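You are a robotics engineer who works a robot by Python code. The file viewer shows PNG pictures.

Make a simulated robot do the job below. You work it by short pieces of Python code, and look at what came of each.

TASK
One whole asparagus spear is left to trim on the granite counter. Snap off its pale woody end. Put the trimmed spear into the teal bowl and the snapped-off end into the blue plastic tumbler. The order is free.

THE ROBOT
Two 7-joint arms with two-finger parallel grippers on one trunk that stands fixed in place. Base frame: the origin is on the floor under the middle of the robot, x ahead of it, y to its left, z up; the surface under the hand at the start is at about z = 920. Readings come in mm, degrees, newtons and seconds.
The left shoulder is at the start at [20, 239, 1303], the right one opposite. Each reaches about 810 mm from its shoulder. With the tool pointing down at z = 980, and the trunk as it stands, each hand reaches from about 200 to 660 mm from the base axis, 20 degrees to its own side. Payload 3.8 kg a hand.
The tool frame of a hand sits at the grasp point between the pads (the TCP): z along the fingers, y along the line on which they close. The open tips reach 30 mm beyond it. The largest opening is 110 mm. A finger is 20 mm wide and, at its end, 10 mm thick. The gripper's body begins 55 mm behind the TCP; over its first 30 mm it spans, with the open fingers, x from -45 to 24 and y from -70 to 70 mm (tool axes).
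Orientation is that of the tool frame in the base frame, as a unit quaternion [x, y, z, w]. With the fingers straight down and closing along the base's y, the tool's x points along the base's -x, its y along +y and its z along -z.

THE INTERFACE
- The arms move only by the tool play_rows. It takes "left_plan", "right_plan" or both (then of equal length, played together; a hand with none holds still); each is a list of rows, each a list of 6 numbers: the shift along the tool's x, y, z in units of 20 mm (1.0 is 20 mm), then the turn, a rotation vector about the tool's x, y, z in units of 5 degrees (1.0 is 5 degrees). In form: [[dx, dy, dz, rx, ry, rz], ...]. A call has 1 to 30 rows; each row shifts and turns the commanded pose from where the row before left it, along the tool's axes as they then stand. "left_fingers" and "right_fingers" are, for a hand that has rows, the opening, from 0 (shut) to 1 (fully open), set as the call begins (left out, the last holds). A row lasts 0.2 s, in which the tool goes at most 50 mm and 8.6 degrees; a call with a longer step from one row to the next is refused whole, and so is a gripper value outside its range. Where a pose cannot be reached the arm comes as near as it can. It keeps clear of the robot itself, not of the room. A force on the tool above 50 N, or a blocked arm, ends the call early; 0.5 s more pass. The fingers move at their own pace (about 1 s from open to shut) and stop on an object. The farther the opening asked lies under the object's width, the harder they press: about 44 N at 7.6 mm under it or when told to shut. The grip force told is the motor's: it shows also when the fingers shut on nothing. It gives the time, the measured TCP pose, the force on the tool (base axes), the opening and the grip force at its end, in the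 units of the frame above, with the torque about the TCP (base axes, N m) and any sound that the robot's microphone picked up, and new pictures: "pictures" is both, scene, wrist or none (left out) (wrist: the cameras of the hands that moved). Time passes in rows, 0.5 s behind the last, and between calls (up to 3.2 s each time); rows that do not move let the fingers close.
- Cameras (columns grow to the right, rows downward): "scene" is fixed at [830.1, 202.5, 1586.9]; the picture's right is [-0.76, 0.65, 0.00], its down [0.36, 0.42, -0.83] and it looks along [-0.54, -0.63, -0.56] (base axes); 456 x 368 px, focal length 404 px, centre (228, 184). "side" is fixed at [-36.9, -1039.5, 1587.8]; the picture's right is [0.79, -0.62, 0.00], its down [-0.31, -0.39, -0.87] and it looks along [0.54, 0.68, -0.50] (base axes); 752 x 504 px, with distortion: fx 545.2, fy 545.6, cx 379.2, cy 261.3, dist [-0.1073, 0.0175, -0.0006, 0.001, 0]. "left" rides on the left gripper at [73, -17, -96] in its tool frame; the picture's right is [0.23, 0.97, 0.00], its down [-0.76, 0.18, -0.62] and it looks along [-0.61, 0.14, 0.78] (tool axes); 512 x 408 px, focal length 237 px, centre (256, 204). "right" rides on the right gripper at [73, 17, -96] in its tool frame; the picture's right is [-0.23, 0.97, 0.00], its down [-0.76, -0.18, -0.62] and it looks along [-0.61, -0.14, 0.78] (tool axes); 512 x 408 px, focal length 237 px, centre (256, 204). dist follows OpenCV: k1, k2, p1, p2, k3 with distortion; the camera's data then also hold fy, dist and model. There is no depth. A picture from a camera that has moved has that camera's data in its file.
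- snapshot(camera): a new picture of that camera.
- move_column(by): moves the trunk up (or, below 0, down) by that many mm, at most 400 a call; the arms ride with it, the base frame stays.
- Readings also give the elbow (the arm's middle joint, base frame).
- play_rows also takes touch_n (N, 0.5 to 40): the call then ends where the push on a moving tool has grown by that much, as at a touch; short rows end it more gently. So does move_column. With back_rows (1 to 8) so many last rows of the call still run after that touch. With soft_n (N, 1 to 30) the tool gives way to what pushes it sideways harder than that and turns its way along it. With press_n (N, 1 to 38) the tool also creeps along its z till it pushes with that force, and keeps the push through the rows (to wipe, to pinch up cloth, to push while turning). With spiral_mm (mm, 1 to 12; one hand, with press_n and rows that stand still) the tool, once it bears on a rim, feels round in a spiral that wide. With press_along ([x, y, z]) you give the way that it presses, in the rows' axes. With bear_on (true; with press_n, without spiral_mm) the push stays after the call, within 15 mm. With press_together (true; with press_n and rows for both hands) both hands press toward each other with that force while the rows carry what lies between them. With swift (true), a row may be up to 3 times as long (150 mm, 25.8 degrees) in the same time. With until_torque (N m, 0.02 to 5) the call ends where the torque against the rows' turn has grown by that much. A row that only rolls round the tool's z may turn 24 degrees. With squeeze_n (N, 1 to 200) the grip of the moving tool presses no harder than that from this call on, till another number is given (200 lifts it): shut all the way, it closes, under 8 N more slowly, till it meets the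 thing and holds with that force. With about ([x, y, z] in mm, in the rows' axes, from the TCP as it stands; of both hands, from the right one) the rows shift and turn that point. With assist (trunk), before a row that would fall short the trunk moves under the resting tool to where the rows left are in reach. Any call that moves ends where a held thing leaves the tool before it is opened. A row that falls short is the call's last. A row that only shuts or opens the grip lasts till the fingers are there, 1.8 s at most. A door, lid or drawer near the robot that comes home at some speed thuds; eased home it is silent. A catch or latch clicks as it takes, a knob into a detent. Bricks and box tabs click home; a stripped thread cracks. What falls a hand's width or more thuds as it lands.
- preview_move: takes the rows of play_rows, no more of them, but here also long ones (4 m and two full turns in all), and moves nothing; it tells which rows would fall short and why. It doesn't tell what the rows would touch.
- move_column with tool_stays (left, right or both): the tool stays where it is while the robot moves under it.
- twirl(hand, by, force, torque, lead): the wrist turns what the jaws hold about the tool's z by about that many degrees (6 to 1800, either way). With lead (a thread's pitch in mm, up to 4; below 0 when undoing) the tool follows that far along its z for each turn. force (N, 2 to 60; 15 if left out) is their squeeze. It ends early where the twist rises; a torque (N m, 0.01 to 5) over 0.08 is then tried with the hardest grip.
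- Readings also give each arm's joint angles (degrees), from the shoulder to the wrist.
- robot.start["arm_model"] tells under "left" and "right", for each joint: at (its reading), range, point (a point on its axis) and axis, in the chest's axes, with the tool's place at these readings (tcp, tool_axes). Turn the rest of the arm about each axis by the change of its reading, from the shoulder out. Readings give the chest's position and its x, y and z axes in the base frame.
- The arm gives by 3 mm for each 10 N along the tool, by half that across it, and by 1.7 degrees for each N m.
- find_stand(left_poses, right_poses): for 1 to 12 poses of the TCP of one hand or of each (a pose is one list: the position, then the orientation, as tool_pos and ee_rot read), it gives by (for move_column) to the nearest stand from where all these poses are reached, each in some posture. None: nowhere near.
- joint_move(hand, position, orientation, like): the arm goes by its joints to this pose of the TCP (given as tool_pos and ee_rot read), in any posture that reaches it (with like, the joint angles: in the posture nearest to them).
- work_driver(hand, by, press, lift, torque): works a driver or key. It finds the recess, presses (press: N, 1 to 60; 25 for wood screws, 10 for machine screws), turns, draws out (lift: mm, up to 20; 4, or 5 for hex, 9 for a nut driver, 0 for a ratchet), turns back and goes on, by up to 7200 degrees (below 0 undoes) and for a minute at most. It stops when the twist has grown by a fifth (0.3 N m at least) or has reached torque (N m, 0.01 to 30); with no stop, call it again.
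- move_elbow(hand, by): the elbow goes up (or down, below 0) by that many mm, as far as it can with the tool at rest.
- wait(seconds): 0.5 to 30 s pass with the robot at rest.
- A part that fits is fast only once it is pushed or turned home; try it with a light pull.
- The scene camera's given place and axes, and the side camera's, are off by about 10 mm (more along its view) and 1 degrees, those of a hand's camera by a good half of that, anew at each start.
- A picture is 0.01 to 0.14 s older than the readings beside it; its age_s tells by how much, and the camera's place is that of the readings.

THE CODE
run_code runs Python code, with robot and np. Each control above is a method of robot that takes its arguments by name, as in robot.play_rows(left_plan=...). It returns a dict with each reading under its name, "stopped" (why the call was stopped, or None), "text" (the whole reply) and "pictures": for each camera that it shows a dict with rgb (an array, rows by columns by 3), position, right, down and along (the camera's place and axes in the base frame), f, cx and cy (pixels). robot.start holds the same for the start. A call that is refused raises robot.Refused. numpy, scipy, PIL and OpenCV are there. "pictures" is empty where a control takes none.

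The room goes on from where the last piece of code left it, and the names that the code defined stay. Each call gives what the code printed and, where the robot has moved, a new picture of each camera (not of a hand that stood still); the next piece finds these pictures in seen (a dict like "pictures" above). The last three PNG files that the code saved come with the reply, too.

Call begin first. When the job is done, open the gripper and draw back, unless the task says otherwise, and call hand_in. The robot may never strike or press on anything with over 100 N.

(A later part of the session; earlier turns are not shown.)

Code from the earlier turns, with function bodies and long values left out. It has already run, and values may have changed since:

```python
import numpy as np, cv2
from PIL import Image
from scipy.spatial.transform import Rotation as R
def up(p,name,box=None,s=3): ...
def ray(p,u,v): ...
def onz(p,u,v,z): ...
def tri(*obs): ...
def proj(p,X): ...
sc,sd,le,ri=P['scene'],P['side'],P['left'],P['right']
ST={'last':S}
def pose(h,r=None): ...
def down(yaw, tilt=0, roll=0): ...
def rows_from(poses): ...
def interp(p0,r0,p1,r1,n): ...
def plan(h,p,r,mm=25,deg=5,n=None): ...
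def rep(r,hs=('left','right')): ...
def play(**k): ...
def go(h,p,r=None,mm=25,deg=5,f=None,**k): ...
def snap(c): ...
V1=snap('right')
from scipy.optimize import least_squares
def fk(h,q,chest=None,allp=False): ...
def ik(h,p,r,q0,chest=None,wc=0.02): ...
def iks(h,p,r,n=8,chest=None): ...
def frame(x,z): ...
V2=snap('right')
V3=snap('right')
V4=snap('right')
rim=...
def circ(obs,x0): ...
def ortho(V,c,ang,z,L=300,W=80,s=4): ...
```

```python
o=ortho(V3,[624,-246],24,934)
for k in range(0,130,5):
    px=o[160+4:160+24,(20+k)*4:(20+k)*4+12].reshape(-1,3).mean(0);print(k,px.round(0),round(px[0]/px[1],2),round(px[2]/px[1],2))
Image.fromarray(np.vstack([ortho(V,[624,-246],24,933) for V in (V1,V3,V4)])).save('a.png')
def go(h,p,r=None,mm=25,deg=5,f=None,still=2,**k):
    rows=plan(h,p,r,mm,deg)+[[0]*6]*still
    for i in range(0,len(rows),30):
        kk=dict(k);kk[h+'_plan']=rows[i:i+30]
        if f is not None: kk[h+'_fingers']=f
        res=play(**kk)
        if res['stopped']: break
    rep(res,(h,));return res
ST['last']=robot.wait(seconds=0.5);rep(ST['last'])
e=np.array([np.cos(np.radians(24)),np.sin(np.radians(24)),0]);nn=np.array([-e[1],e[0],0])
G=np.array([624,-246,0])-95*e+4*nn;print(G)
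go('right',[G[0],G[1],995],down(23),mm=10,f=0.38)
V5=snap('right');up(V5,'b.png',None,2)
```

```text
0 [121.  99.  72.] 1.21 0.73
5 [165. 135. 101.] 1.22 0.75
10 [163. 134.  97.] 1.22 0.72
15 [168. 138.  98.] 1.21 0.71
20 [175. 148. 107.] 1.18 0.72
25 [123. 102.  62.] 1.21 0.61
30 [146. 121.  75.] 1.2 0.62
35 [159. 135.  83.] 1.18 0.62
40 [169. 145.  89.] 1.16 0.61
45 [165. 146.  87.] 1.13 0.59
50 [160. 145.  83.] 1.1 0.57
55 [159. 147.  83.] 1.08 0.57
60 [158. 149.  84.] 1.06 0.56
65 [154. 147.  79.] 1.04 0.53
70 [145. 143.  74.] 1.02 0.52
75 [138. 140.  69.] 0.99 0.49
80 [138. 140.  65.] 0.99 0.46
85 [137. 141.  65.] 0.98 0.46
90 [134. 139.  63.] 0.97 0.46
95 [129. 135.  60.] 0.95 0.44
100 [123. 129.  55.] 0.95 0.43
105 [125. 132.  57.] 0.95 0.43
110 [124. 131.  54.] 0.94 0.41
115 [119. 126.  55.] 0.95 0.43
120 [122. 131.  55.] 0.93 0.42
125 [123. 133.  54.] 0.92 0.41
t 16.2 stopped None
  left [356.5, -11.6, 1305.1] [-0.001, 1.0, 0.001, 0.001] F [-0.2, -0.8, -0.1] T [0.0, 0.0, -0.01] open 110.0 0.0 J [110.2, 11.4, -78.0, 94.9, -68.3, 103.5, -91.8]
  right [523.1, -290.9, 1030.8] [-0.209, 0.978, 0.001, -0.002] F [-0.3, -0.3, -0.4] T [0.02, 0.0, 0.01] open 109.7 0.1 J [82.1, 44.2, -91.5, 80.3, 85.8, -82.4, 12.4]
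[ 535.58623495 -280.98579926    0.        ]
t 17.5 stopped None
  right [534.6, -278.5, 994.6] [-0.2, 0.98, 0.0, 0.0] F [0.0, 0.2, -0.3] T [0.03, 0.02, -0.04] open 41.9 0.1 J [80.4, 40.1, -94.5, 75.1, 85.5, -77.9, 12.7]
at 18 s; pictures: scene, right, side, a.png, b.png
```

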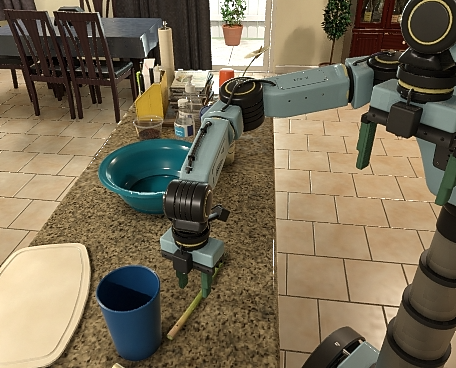

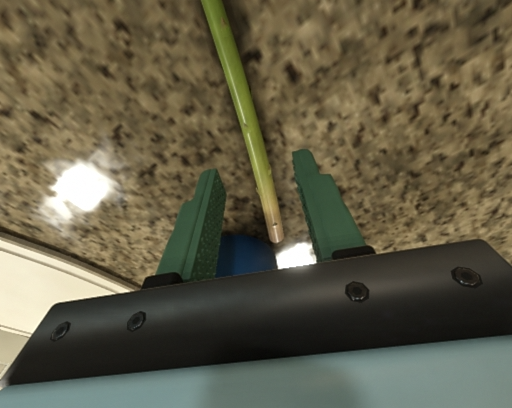

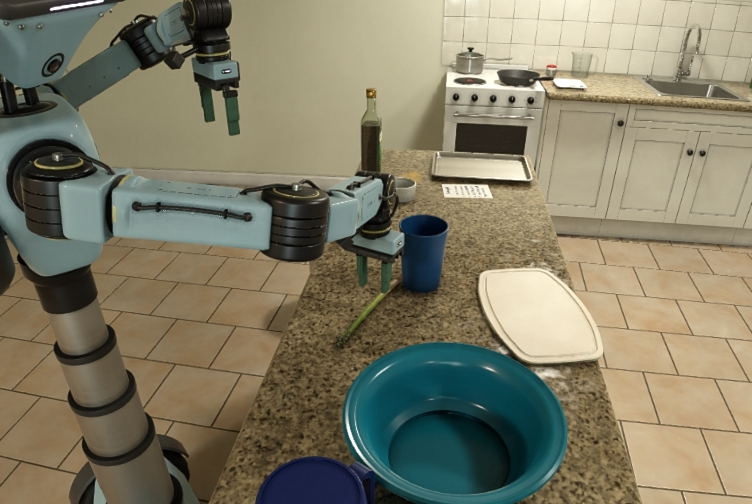

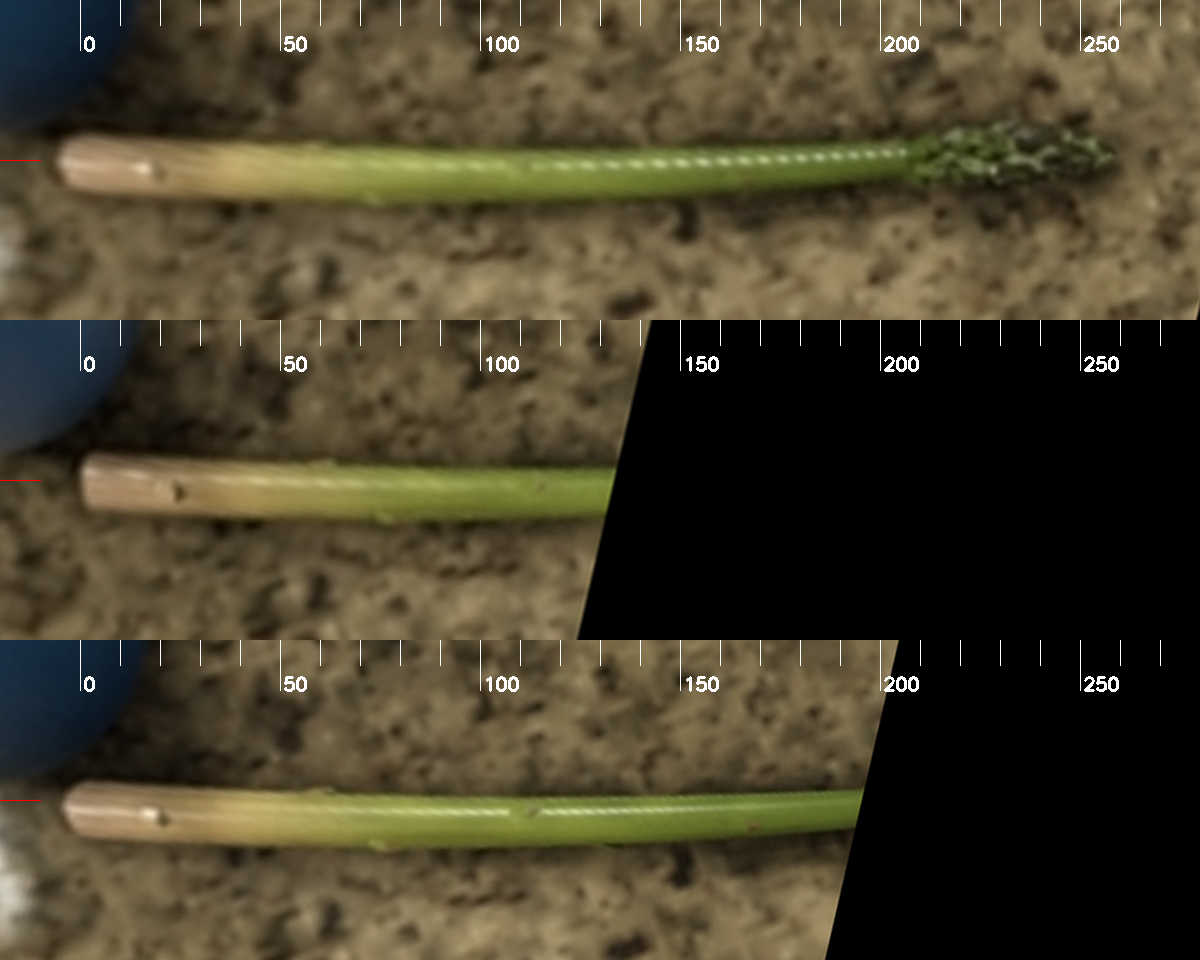

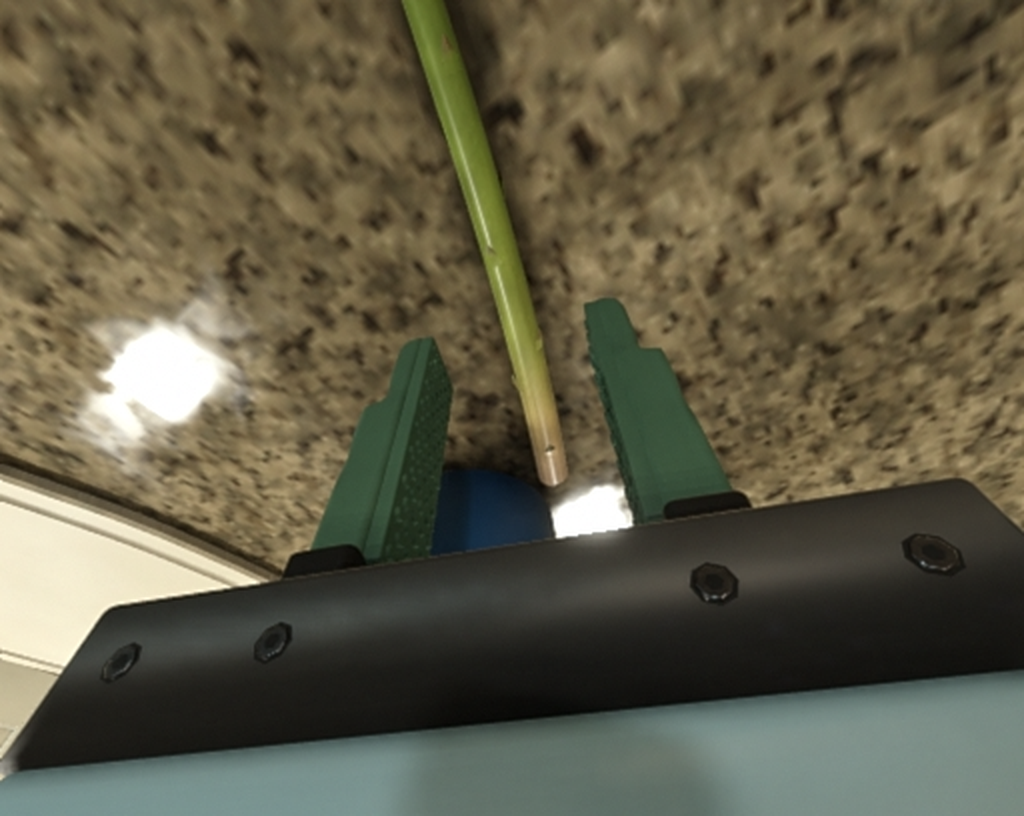

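```python
p,r=pose('right')
for u,v in ((552,484),(541,400),(527,350),(503,265),(470,150)):
    print([r.inv().apply(onz(V5,u/2,v/2,z)-p).round(1) for z in (927,933)])
res=play(right_plan=[[0,0,0.4,0,0,0]]*3+[[0,0,0.1,0,0,0]]*14,touch_n=3,pictures='wrist');rep(res,('right',))
```

```text
[array([-105.8,   -4.5,   67.6]), array([-99.2,  -3.7,  61.6])]
[array([-52.4,   0.3,  67.6]), array([-47.8,   0.9,  61.6])]
[array([-26.5,  -0.4,  67.6]), array([-22.8,   0.2,  61.6])]
[array([ 9.6, -1.4, 67.6]), array([11.9, -0.7, 61.6])]
[array([46.9, -2.6, 67.6]), array([47.9, -1.9, 61.6])]
t 21.3 stopped stopped in row 15 (right hand): the force on the tool changed by as much as was asked; the commanded pose now lies on the row's line, as far along as the tool got
  right [536.1, -278.3, 949.9] [-0.2, 0.98, 0.0, 0.0] F [-0.3, 0.1, -0.4] T [-0.01, -0.02, -0.04] open 41.9 0.0 J [75.9, 38.1, -94.6, 70.8, 83.5, -73.8, 11.1]
at 21 s; pictures: scene, right, side
```

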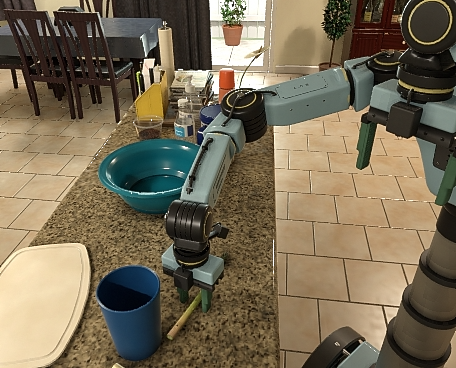

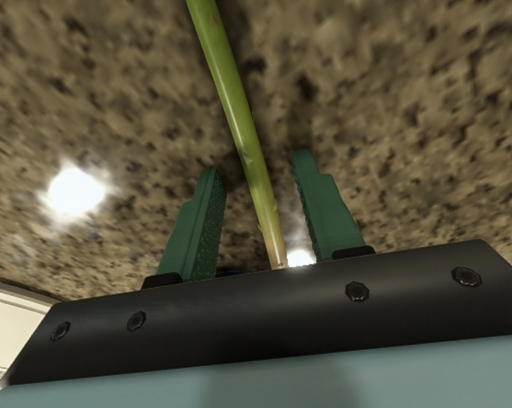

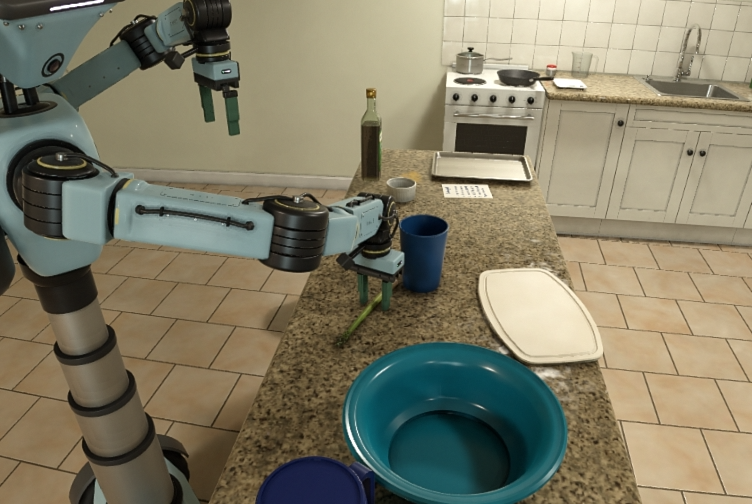

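```python
res=play(right_plan=[[0,0,-0.035,0,0,0],[0]*6]);rep(res,('right',))
res=play(right_plan=[[0]*6]*8,right_fingers=0,squeeze_n=12,pictures='wrist');rep(res,('right',))
up(res['pictures']['right'],'a.png',(156,80,376,290),4)
```

```text
t 21.8 stopped None
  right [534.5, -278.6, 950.6] [-0.2, 0.98, 0.0, 0.0] F [0.4, -0.7, -0.7] T [-0.03, 0.0, 0.03] open 41.9 0.0 J [76.0, 38.2, -94.6, 71.3, 83.5, -73.9, 11.4]
t 25.6 stopped None
  right [536.2, -279.1, 950.2] [-0.2, 0.98, 0.0, 0.0] F [0.0, 0.3, -0.6] T [0.01, 0.0, 0.01] open 11.1 11.8 J [76.0, 38.2, -94.6, 71.1, 83.5, -73.9, 11.2]
at 26 s; pictures: scene, right, side, a.png
```

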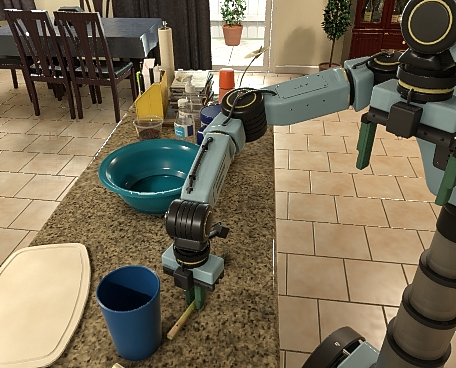

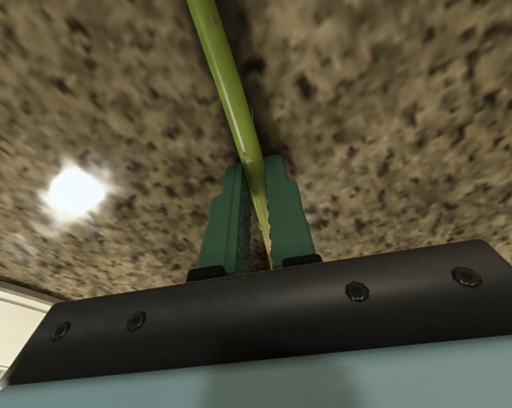

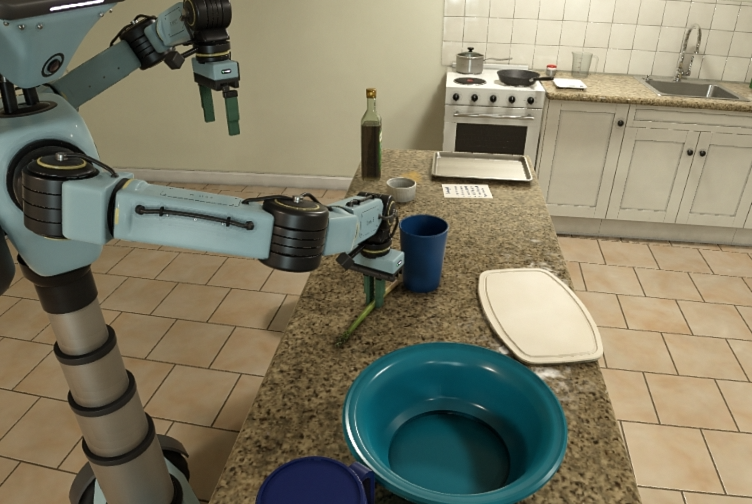

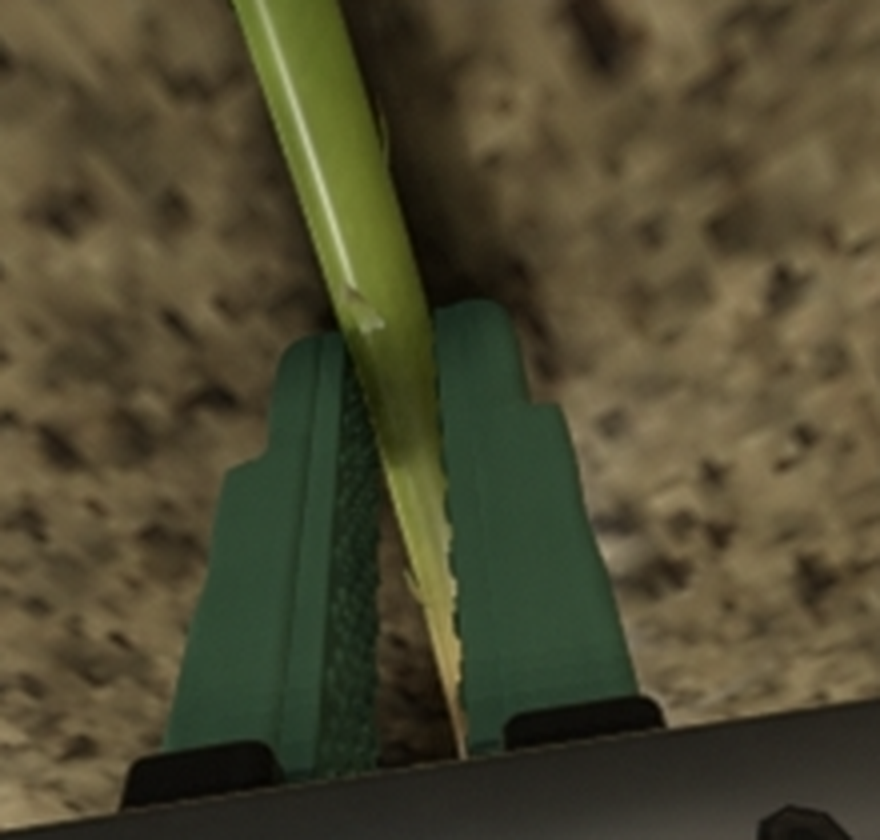

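```python
res=play(right_plan=[[0,0,-0.2,0,0,0]]*3+[[0.4,0.1,-0.2,0,0,0]]*6+[[0]*6]*2,pictures='wrist');rep(res,('right',))
```

```text
t 27.9 stopped None
  right [487.7, -286.3, 987.9] [-0.2, 0.98, -0.001, 0.0] F [0.2, 0.5, 0.1] T [0.02, -0.01, 0.02] open 11.1 11.5 J [78.3, 48.1, -93.6, 89.3, 82.0, -77.6, 19.2]
at 28 s; pictures: scene, right, side
```

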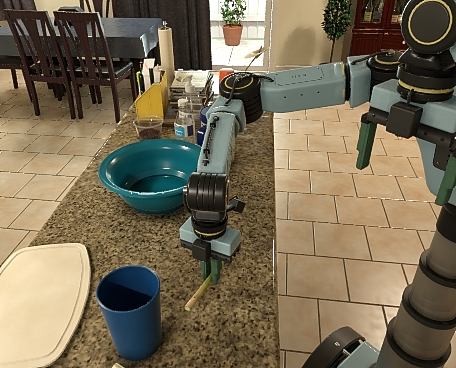

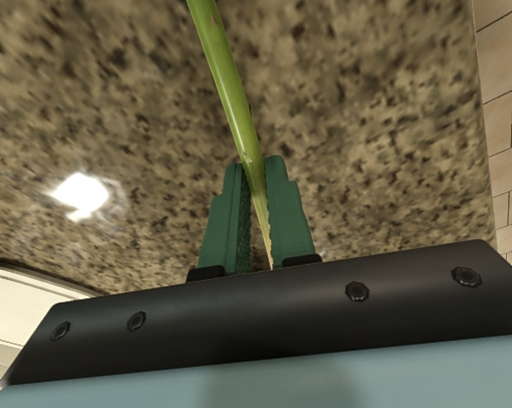

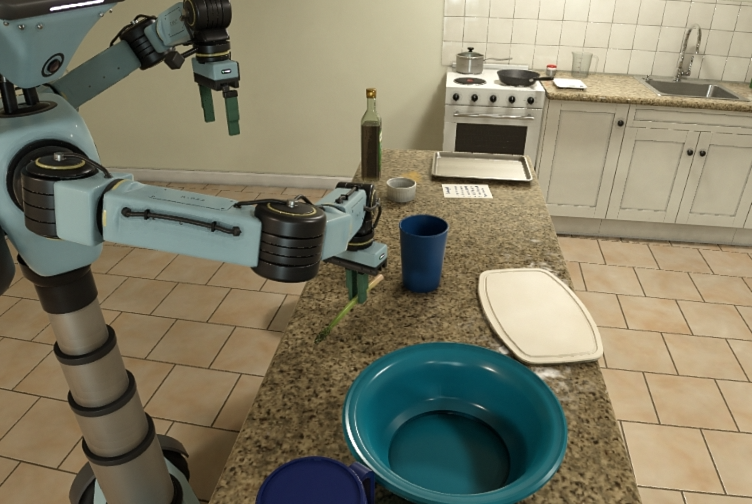

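```python
print('edge',[onz(V2,u/2,v/2,920).round(0) for u,v in((848,10),(900,300))],[onz(V3,u/2,v/2,920).round(0) for u,v in((832,10),(880,260))])
print('garlic,lemon',onz(le,233,204,945).round(0),onz(le,254,234,950).round(0))
def hands(C,yaw,bend=0,sR=35,sL=32):
    u=R.from_euler('z',yaw,degrees=True).apply([1,0,0]);w=np.cross([0,0,1],u)
    rR=frame(-u,w);rL=frame(u,-w)
    pR=C-sR*u-23*w;pL=C+sL*u-10*w*-1
    return (pR,rR),(pL,rL)
for C,yaw in (([520,-210,1140],10),([520,-210,1140],20),([500,-230,1140],15)):
    (pR,rR),(pL,rL)=hands(np.array(C,float),yaw)
    print(C,yaw)
    q,er=ik('right',pR,rR,ST['last']['right_joint angles']);print(q.round(0),er,fk('right',q,allp=True)[2][3].round(0))
    q,er=ik('left',pL,rL,ST['last']['left_joint angles']);print(q.round(0),er,fk('left',q,allp=True)[2][3].round(0))
```

```text
edge [array([ 357., -225.,  920.]), array([528., -55., 920.])] [array([ 470., -108.,  920.]), array([601.,  22., 920.])]
garlic,lemon [650.  -1. 945.] [736.  72. 950.]
[520, -210, 1140] 10
[ 43.  35. -22.  64. 132. -98.   9.] 0.005695634012288086 [ 225. -415. 1115.]
[  92.   -5. -115.   51. -164.  -29. -172.] 70.2615747450002 [ 339.  185. 1292.]
[520, -210, 1140] 20
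[  54.   33.  -35.   48.  137. -110.    2.] 0.010877451038550034 [ 262. -400. 1151.]
[  95.    0. -114.   68. -164.   -6. -172.] 70.17504141177031 [ 342.  212. 1312.]
[500, -230, 1140] 15
[  45.   38.  -27.   62.  137. -104.    7.] 0.0073928272915875495 [ 223. -429. 1128.]
[  95.   -3. -114.   65. -164.  -11. -172.] 70.58800942650466 [ 341.  196. 1309.]
at 28 s; pictures: none, as the robot has not moved
```

```python
C=np.array([510,-195,1150.])
(pR,rR),(pL,rL)=hands(C,12)
print('R');iks('right',pR,rR)
print('L');iks('left',pL,rL,12)
pL0=pL-rL.apply([0,0,130])
print('L pre',pL0);iks('left',pL0,rL,12)
```

```text
R
    [ 42.  35. -23.  68. 133. -97.  12.] elbow [ 223. -414. 1113.]
    [  42.   33.  -19.   68.  -50.   99. -167.] elbow [ 224. -406. 1106.]
    [  94.   46. -127.   68. -161.  -86.  -30.] elbow [ 261. -456. 1293.]
L
    [ 67.   6. -80.  66. 164. -20. 172.] elbow [ 321.  245. 1175.]
    [  49.   -3.  -45.   66.  101.  -37. -155.] elbow [ 276.  199. 1100.]
    [ 64.   6. -75.  66. -29.  21.   1.] elbow [ 315.  242. 1162.]
    [ 59.   4. -65.  66. -49.  25.  13.] elbow [ 304.  233. 1139.]
    [ 51.  -1. -49.  66. -73.  34.  23.] elbow [ 282.  208. 1107.]
L pre [ 512.19308651  -51.40616179 1150.        ]
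    [  37.   11.  -32.   88.   96.  -48. -147.] elbow [ 232.  283. 1054.]
    [  91.   26. -117.   88. -121.  -31.  118.] elbow [ 322.  355. 1285.]
    [ 53.  25. -61.  88. -50.  27.  18.] elbow [ 270.  353. 1124.]
    [ 60.  28. -72.  88. -31.  23.   5.] elbow [ 282.  365. 1153.]
    [ 44.  20. -47.  88. -69.  36.  28.] elbow [ 252.  326. 1087.]
at 28 s; pictures: none, as the robot has not moved
```

```python
res=go('right',[475,-280,1130],down(18),mm=15)
res=go('right',pR,rR,mm=12,deg=4)
pL1=pL-rL.apply([0,0,190])+np.array([0,0,40])
q0=np.array(ST['last']['left_joint angles'])
q1,er=ik('left',pL1,rL,np.array([58,30,-65,90,-40,27,12.]),wc=0.002);print(q1.round(0),er)
for s in np.linspace(0,1,7):
    p,r,pts=fk('left',q0+(q1-q0)*s,allp=True);print(p.round(0),r.apply([0,0,1]).round(2),pts[3].round(0),pts[5].round(0))
print('bottle',onz(sd,371,178,920))
```

```text
t 30.5 stopped None
  right [474.5, -279.3, 1127.6] [-0.156, 0.988, 0.001, 0.002] F [-0.3, 0.2, -0.9] T [-0.03, 0.01, -0.01] open 11.1 11.6 J [88.6, 51.3, -86.8, 97.0, 89.5, -92.1, 27.7]
t 35.5 stopped None
  right [479.7, -225.7, 1150.8] [-0.071, 0.702, 0.705, -0.076] F [-0.1, -0.6, -0.8] T [0.04, 0.0, 0.0] open 11.1 11.8 J [52.4, 45.5, -52.4, 66.5, 153.8, -88.9, -2.1]
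[ 53.  35. -59.  96. -46.  29.  19.] 4.956903016149583e-05
[ 357.  -12. 1306.] [-0. -0. -1.] [ 321.  275. 1421.] [ 357.  -12. 1496.]
[ 358.  -36. 1281.] [-0.19 -0.29 -0.94] [ 332.  298. 1372.] [ 394.   18. 1459.]
[ 366.  -54. 1268.] [-0.31 -0.55 -0.77] [ 333.  320. 1322.] [ 426.   51. 1415.]
[ 386.  -61. 1259.] [-0.33 -0.77 -0.55] [ 325.  342. 1274.] [ 449.   85. 1363.]
[ 418.  -55. 1248.] [-0.24 -0.92 -0.31] [ 307.  363. 1229.] [ 463.  120. 1307.]
[ 459.  -32. 1226.] [-0.04 -0.99 -0.12] [ 282.  384. 1189.] [ 467.  156. 1248.]
[ 500.    7. 1190.] [ 0.21 -0.98 -0.  ] [ 251.  404. 1156.] [ 460.  193. 1190.]
bottle [1014.98192765  347.57156746  920.        ]
at 36 s; pictures: scene, right, side
```

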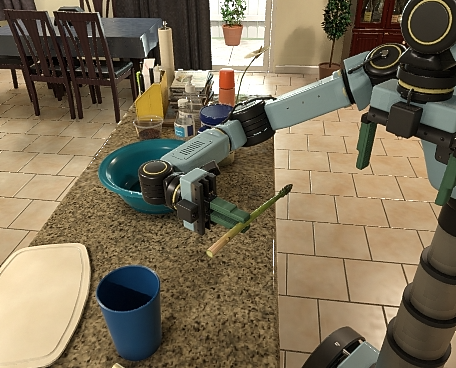

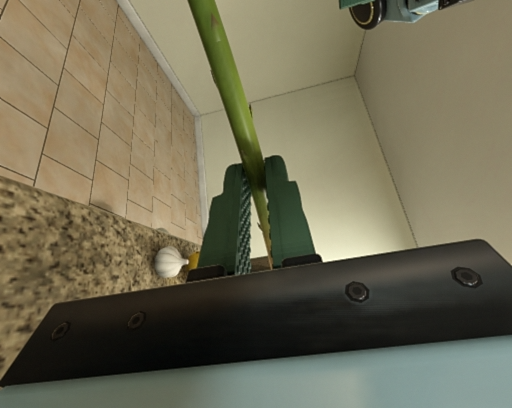

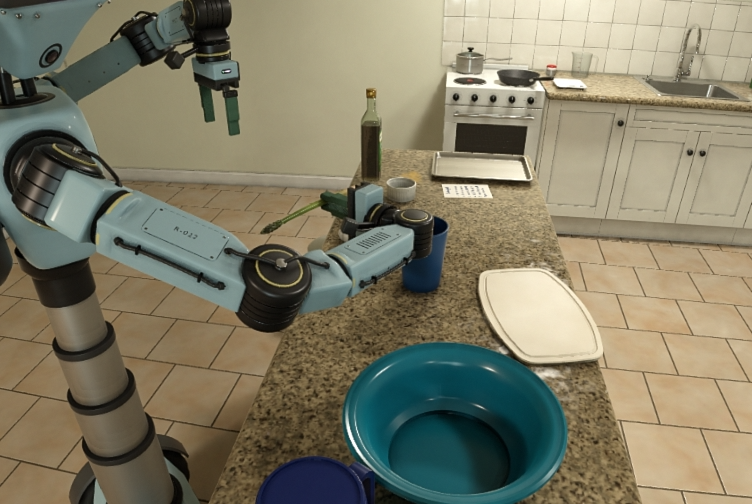

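```python
r=robot.joint_move(hand='left',position=list(pL1),orientation=list(rL.as_quat()),like=list(q1));ST['last']=r;rep(r)
L0=snap('left')
res=go('left',pL-rL.apply([0,0,100]),rL,mm=12,f=0.45)
L1=snap('left');up(L1,'a.png',None,2)
```

```text
t 38.0 stopped None
  left [500.5, 6.9, 1191.3] [0.704, 0.074, 0.075, 0.703] F [-1.0, 0.4, -0.1] T [-0.01, 0.01, -0.01] open 110.0 0.1 J [64.7, 39.1, -75.6, 96.2, -19.5, 23.4, 0.0]
  right [480.2, -225.3, 1150.7] [-0.071, 0.702, 0.705, -0.076] F [0.5, 1.0, -0.1] T [0.01, 0.0, -0.01] open 11.1 12.2 J [52.7, 45.6, -52.9, 66.4, 154.0, -88.8, -2.2]
t 40.4 stopped None
  left [517.5, -81.5, 1148.7] [0.704, 0.074, 0.075, 0.703] F [0.2, -0.6, -0.3] T [0.01, 0.0, -0.02] open 49.1 0.1 J [61.8, 23.3, -76.4, 83.3, -21.9, 20.9, -4.0]
at 40 s; pictures: scene, left, side, a.png
```

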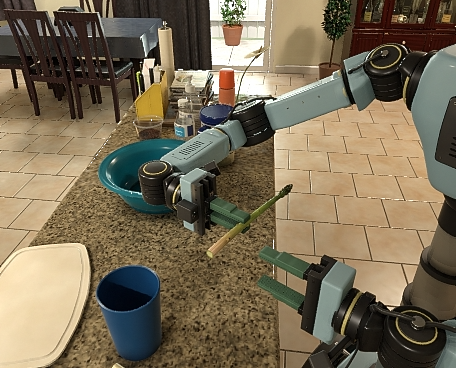

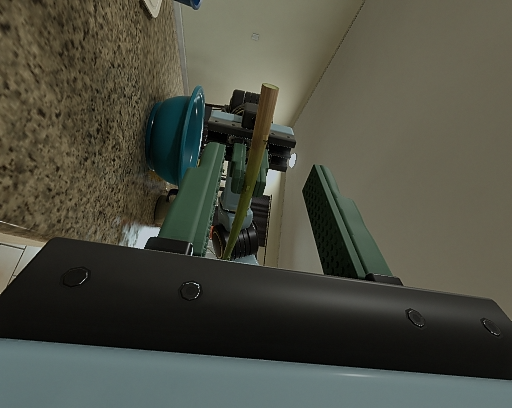

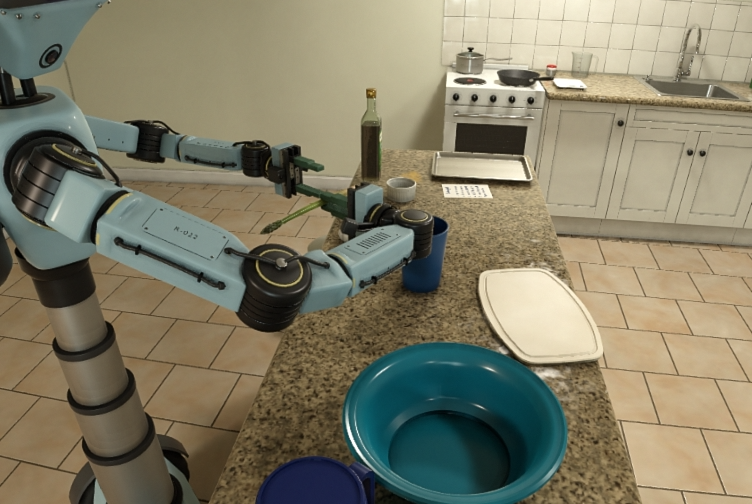

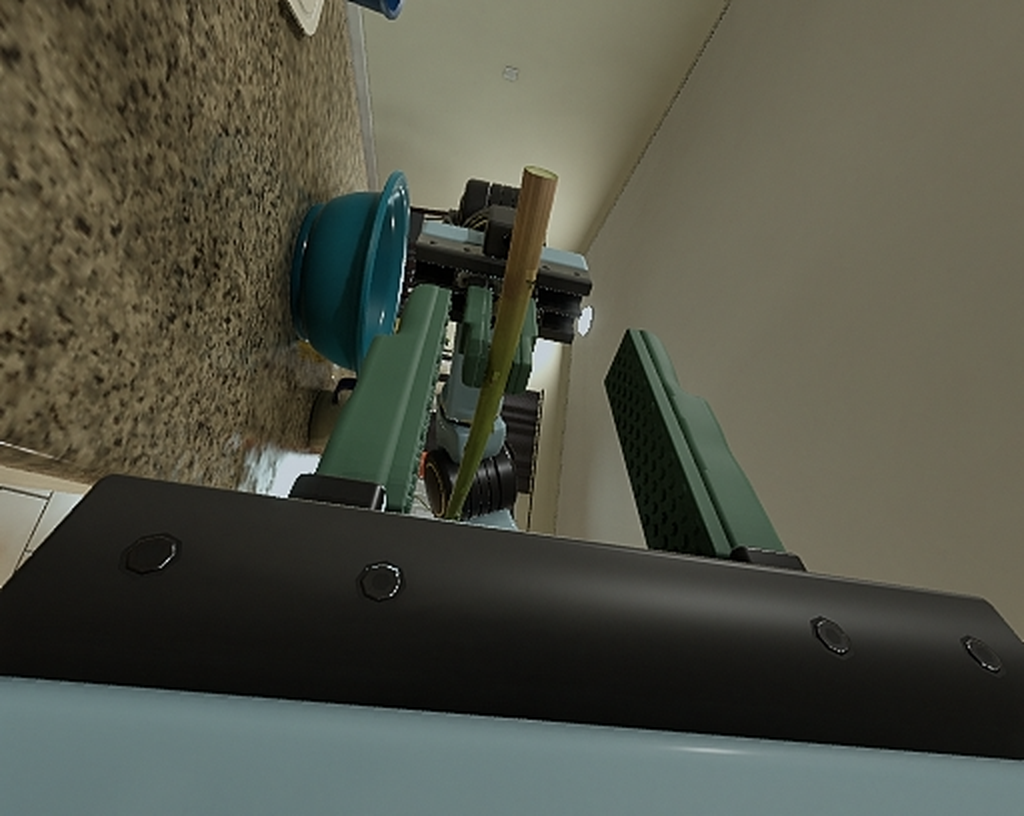

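```python
res=go('left',pL-rL.apply([0,0,55]),rL,mm=10)
L2=snap('left')
def crop(p,box,s,g=1.0):
    im=np.clip(255*(p['rgb']/255.)**g,0,255).astype(np.uint8)
    im=Image.fromarray(im).crop(box);return np.array(im.resize((im.width*s,im.height*s),Image.LANCZOS))
Image.fromarray(np.hstack([crop(L,(180,40,340,270),3,0.7) for L in (L0,L1,L2)])).save('a.png')
pr,rr=pose('right')
for s_ in (0,-45,-96):
    X=pr+rr.apply([s_,0,23]);print(s_,X.round(1),[((proj(L,X)-[180,40])*3).round(0) for L in (L0,L1,L2)])
```

```text
t 41.9 stopped None
  left [528.9, -121.8, 1150.6] [0.704, 0.074, 0.074, 0.703] F [-0.3, 1.1, 0.3] T [-0.02, -0.02, 0.01] open 49.1 0.1 J [63.2, 16.0, -76.9, 76.2, -22.4, 20.6, -4.0]
0 [ 475.2 -201.7 1151.8] [array([107., 308.]), array([194., 437.]), array([177., 522.])]
-45 [ 519.3 -192.4 1151.5] [array([120., 204.]), array([222., 319.]), array([207., 397.])]
-96 [ 569.2 -181.9 1151.2] [array([139.,  60.]), array([264., 143.]), array([254., 201.])]
at 42 s; pictures: scene, left, side, a.png
```

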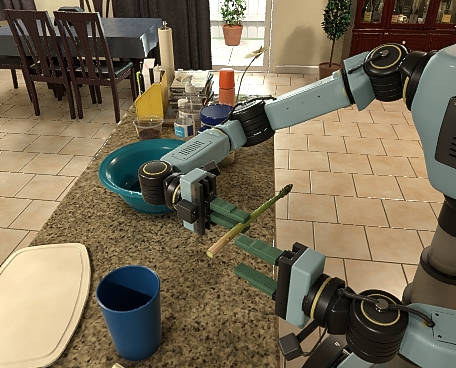

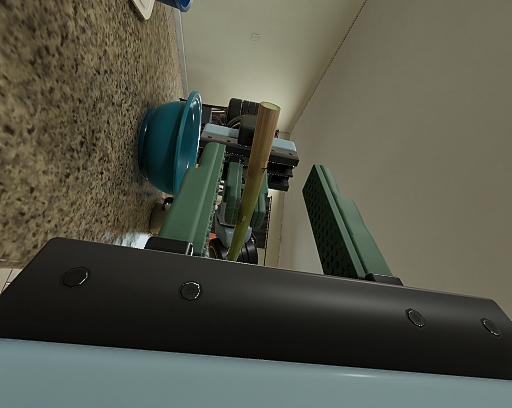

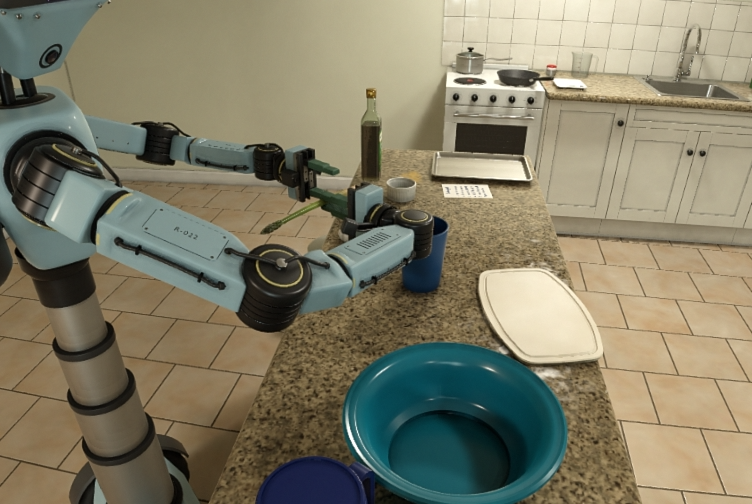

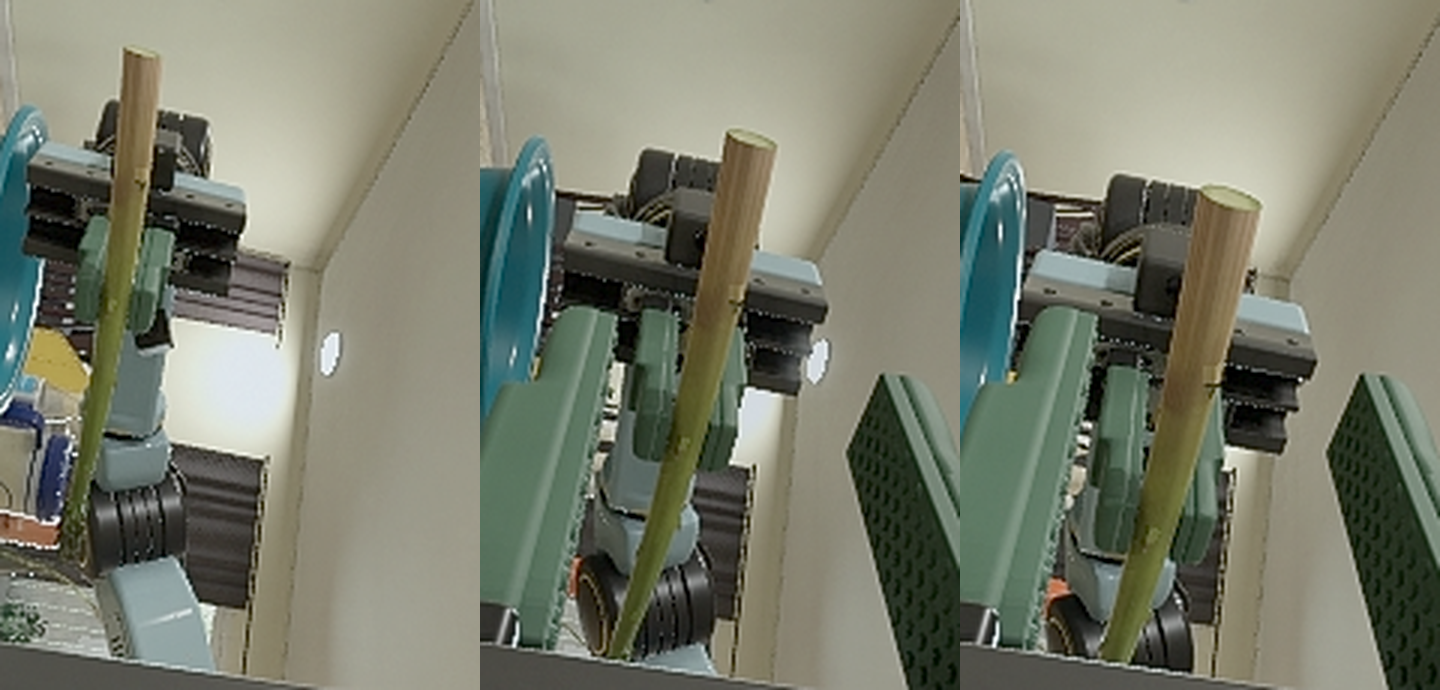

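```python
pl,rl=pose('left')
for X in ([10,24.5,30],[-10,24.5,30],[10,-24.5,30]):
    print(X,(proj(L2,pl+rl.apply(X))*2).round(0))
B,err=tri((L0,180+141/3,40+51/3),(L1,180+270/3,40+139/3),(L2,180+269/3,40+197/3));print(B,err,'in R',rr.inv().apply(B-pr).round(1),'in L',rl.inv().apply(B-pl).round(1))
def ontool(V,u,v,p,r,ax,val):
    o,d=ray(V,u,v);o=r.inv().apply(o-p);d=r.inv().apply(d);return o+d*(val-o[ax])/d[ax]
zt=rl.inv().apply(pr+rr.apply([0,0,23])-pl);print(zt)
for u,v in ((269,197),(252,300),(232,390),(212,470),(195,535),(165,640)):
    print(ontool(L2,180+u/3,40+v/3,pl,rl,2,zt[2]).round(1))
up(L2,'a.png',(150,80,400,290),4)
```

```text
[10, 24.5, 30] [597. 328.]
[-10, 24.5, 30] [576. 382.]
[10, -24.5, 30] [432. 293.]
[ 570.9 -171.2 1152.2] [0.3, 1.0, 0.8] in R [-99.9   1.   33.1] in L [30.8  1.7 57.1]
[-69.10364667   1.31830627  66.98245641]
[28.4  3.6 67. ]
[ 4.6  5.9 67. ]
[-20.6   6.9  67. ]
[-47.4   7.4  67. ]
[-72.9   7.7  67. ]
[-123.7    7.3   67. ]
at 42 s; pictures: a.png
```

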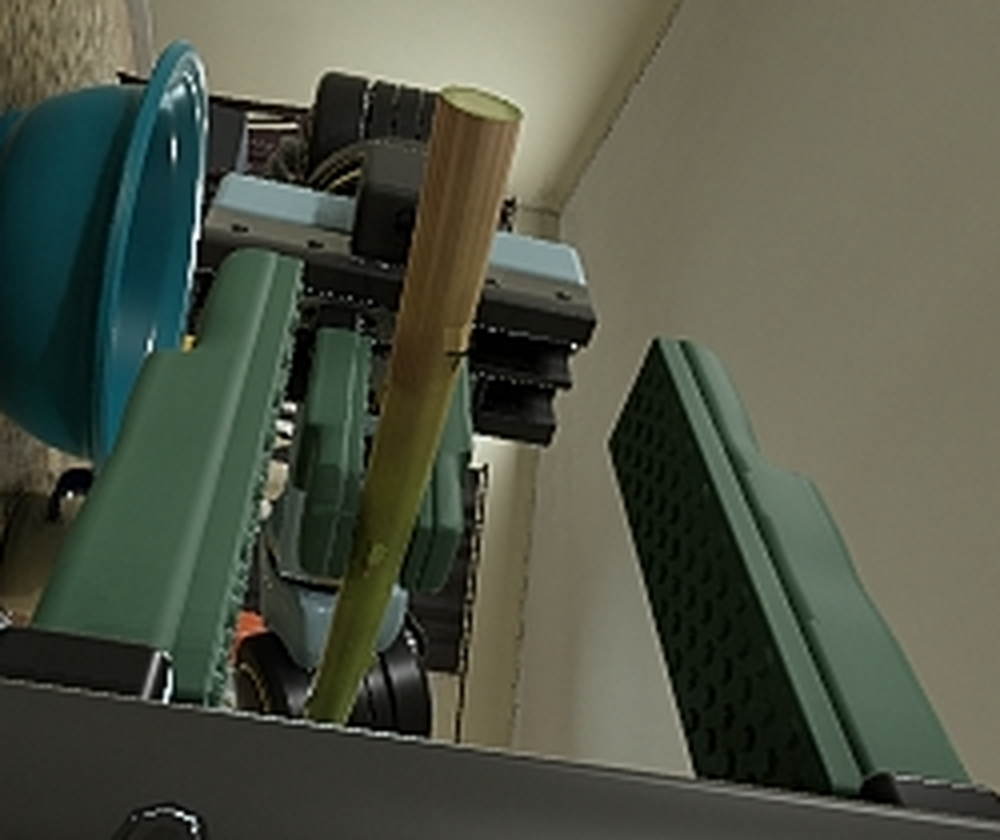

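```python
tgt=pl+rl.apply([6,-1.0,57])
res=go('left',tgt,rl*R.from_euler('z',-3.5,degrees=True),mm=8,touch_n=4,pictures='both');rep(res,('right',))
L3=snap('left');up(L3,'a.png',(150,80,400,290),4)
up(snap('scene'),'b.png',(150,150,330,310),5)
```

```text
t 44.8 stopped None
  left [544.3, -177.7, 1150.4] [0.7, 0.095, 0.049, 0.707] F [0.0, 0.0, 0.1] T [0.02, 0.02, 0.03] open 49.1 0.1 J [64.6, 4.8, -76.5, 62.5, -21.2, 23.1, -2.9]
t 44.8 stopped None
  right [480.0, -224.2, 1151.6] [-0.071, 0.702, 0.705, -0.076] F [0.0, 0.3, -0.2] T [-0.02, -0.03, -0.03] open 11.1 12.2 J [52.7, 45.6, -52.8, 66.4, 154.0, -88.8, -2.2]
at 45 s; pictures: scene, left, side, a.png, b.png
```

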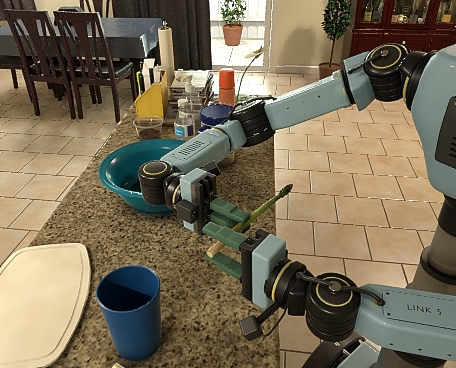

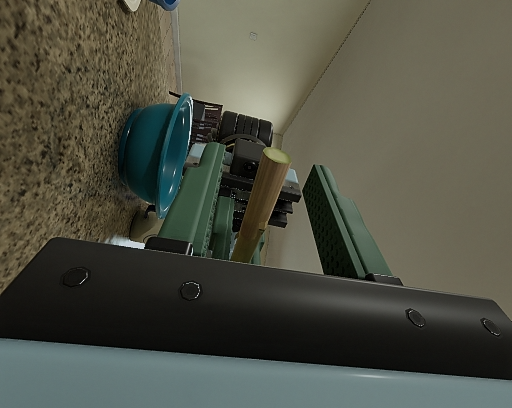

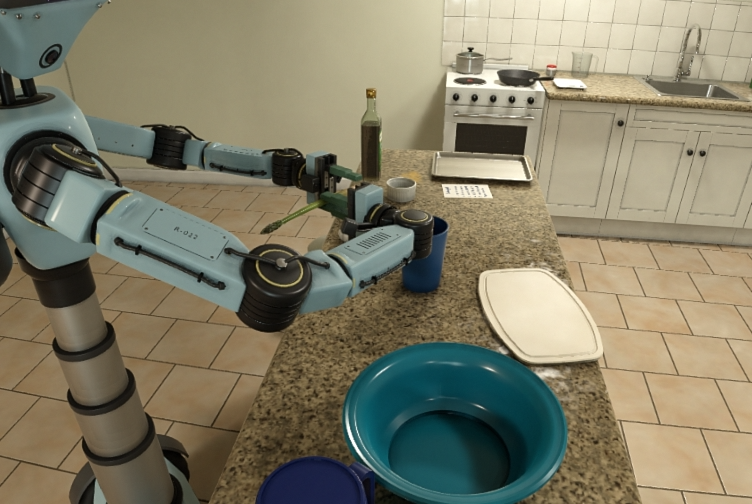

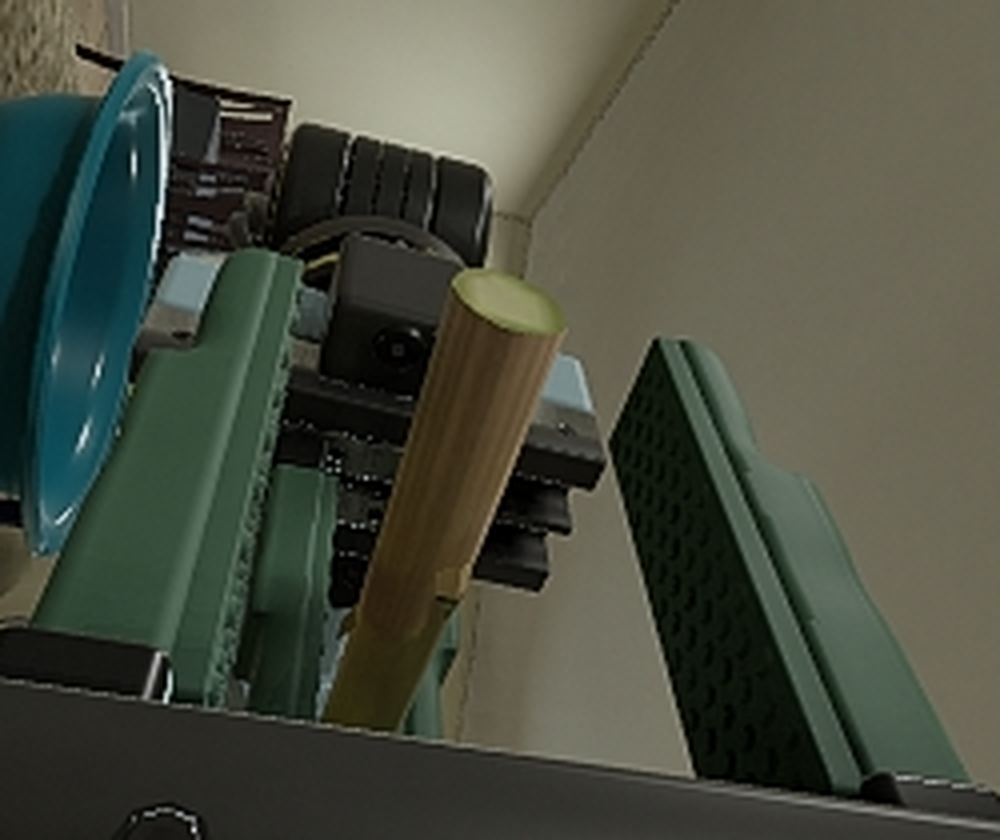

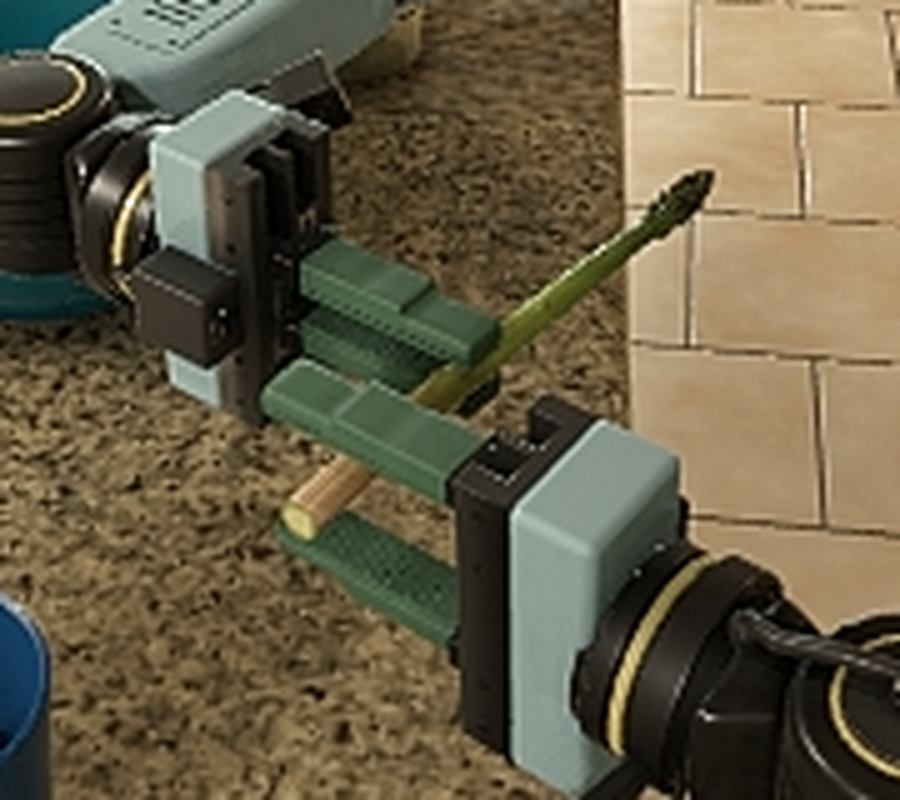

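```python
res=play(left_plan=[[0]*6]*4,left_fingers=0.22,pictures='wrist');rep(res)
L4=res['pictures']['left'];up(L4,'a.png',(150,80,400,290),4)
pl,rl=pose('left');pr,rr=pose('right')
zt=rl.inv().apply(pr+rr.apply([0,0,23])-pl);print(zt)
for u,v in ((508,302),(445,500),(365,720)):
    print(ontool(L3,150+u/4,80+v/4,pl,rl,2,zt[2]).round(1))
print(tri((L0,180+141/3,40+51/3),(L1,180+270/3,40+139/3),(L2,180+269/3,40+197/3),(L3,150+508/4,80+302/4)))
```

```text
t 46.0 stopped None
  left [544.4, -177.7, 1150.3] [0.7, 0.095, 0.049, 0.707] F [0.3, 0.6, 0.6] T [0.0, 0.02, 0.04] open 24.0 0.0 J [64.6, 4.8, -76.5, 62.5, -21.2, 23.1, -2.9]
  right [480.0, -224.3, 1151.6] [-0.071, 0.702, 0.705, -0.076] F [0.9, -0.3, -1.0] T [0.01, -0.02, 0.02] open 11.1 11.8 J [52.7, 45.6, -52.8, 66.5, 154.0, -88.8, -2.2]
[-72.53643954  -3.38603063   9.58575024]
[21.3  6.   9.6]
[-10.6   6.    9.6]
[-61.7   4.4   9.6]
(array([ 570.8, -169.7, 1152.1]), [0.4, 1.0, 0.8, 0.3])
at 46 s; pictures: scene, left, side, a.png
```

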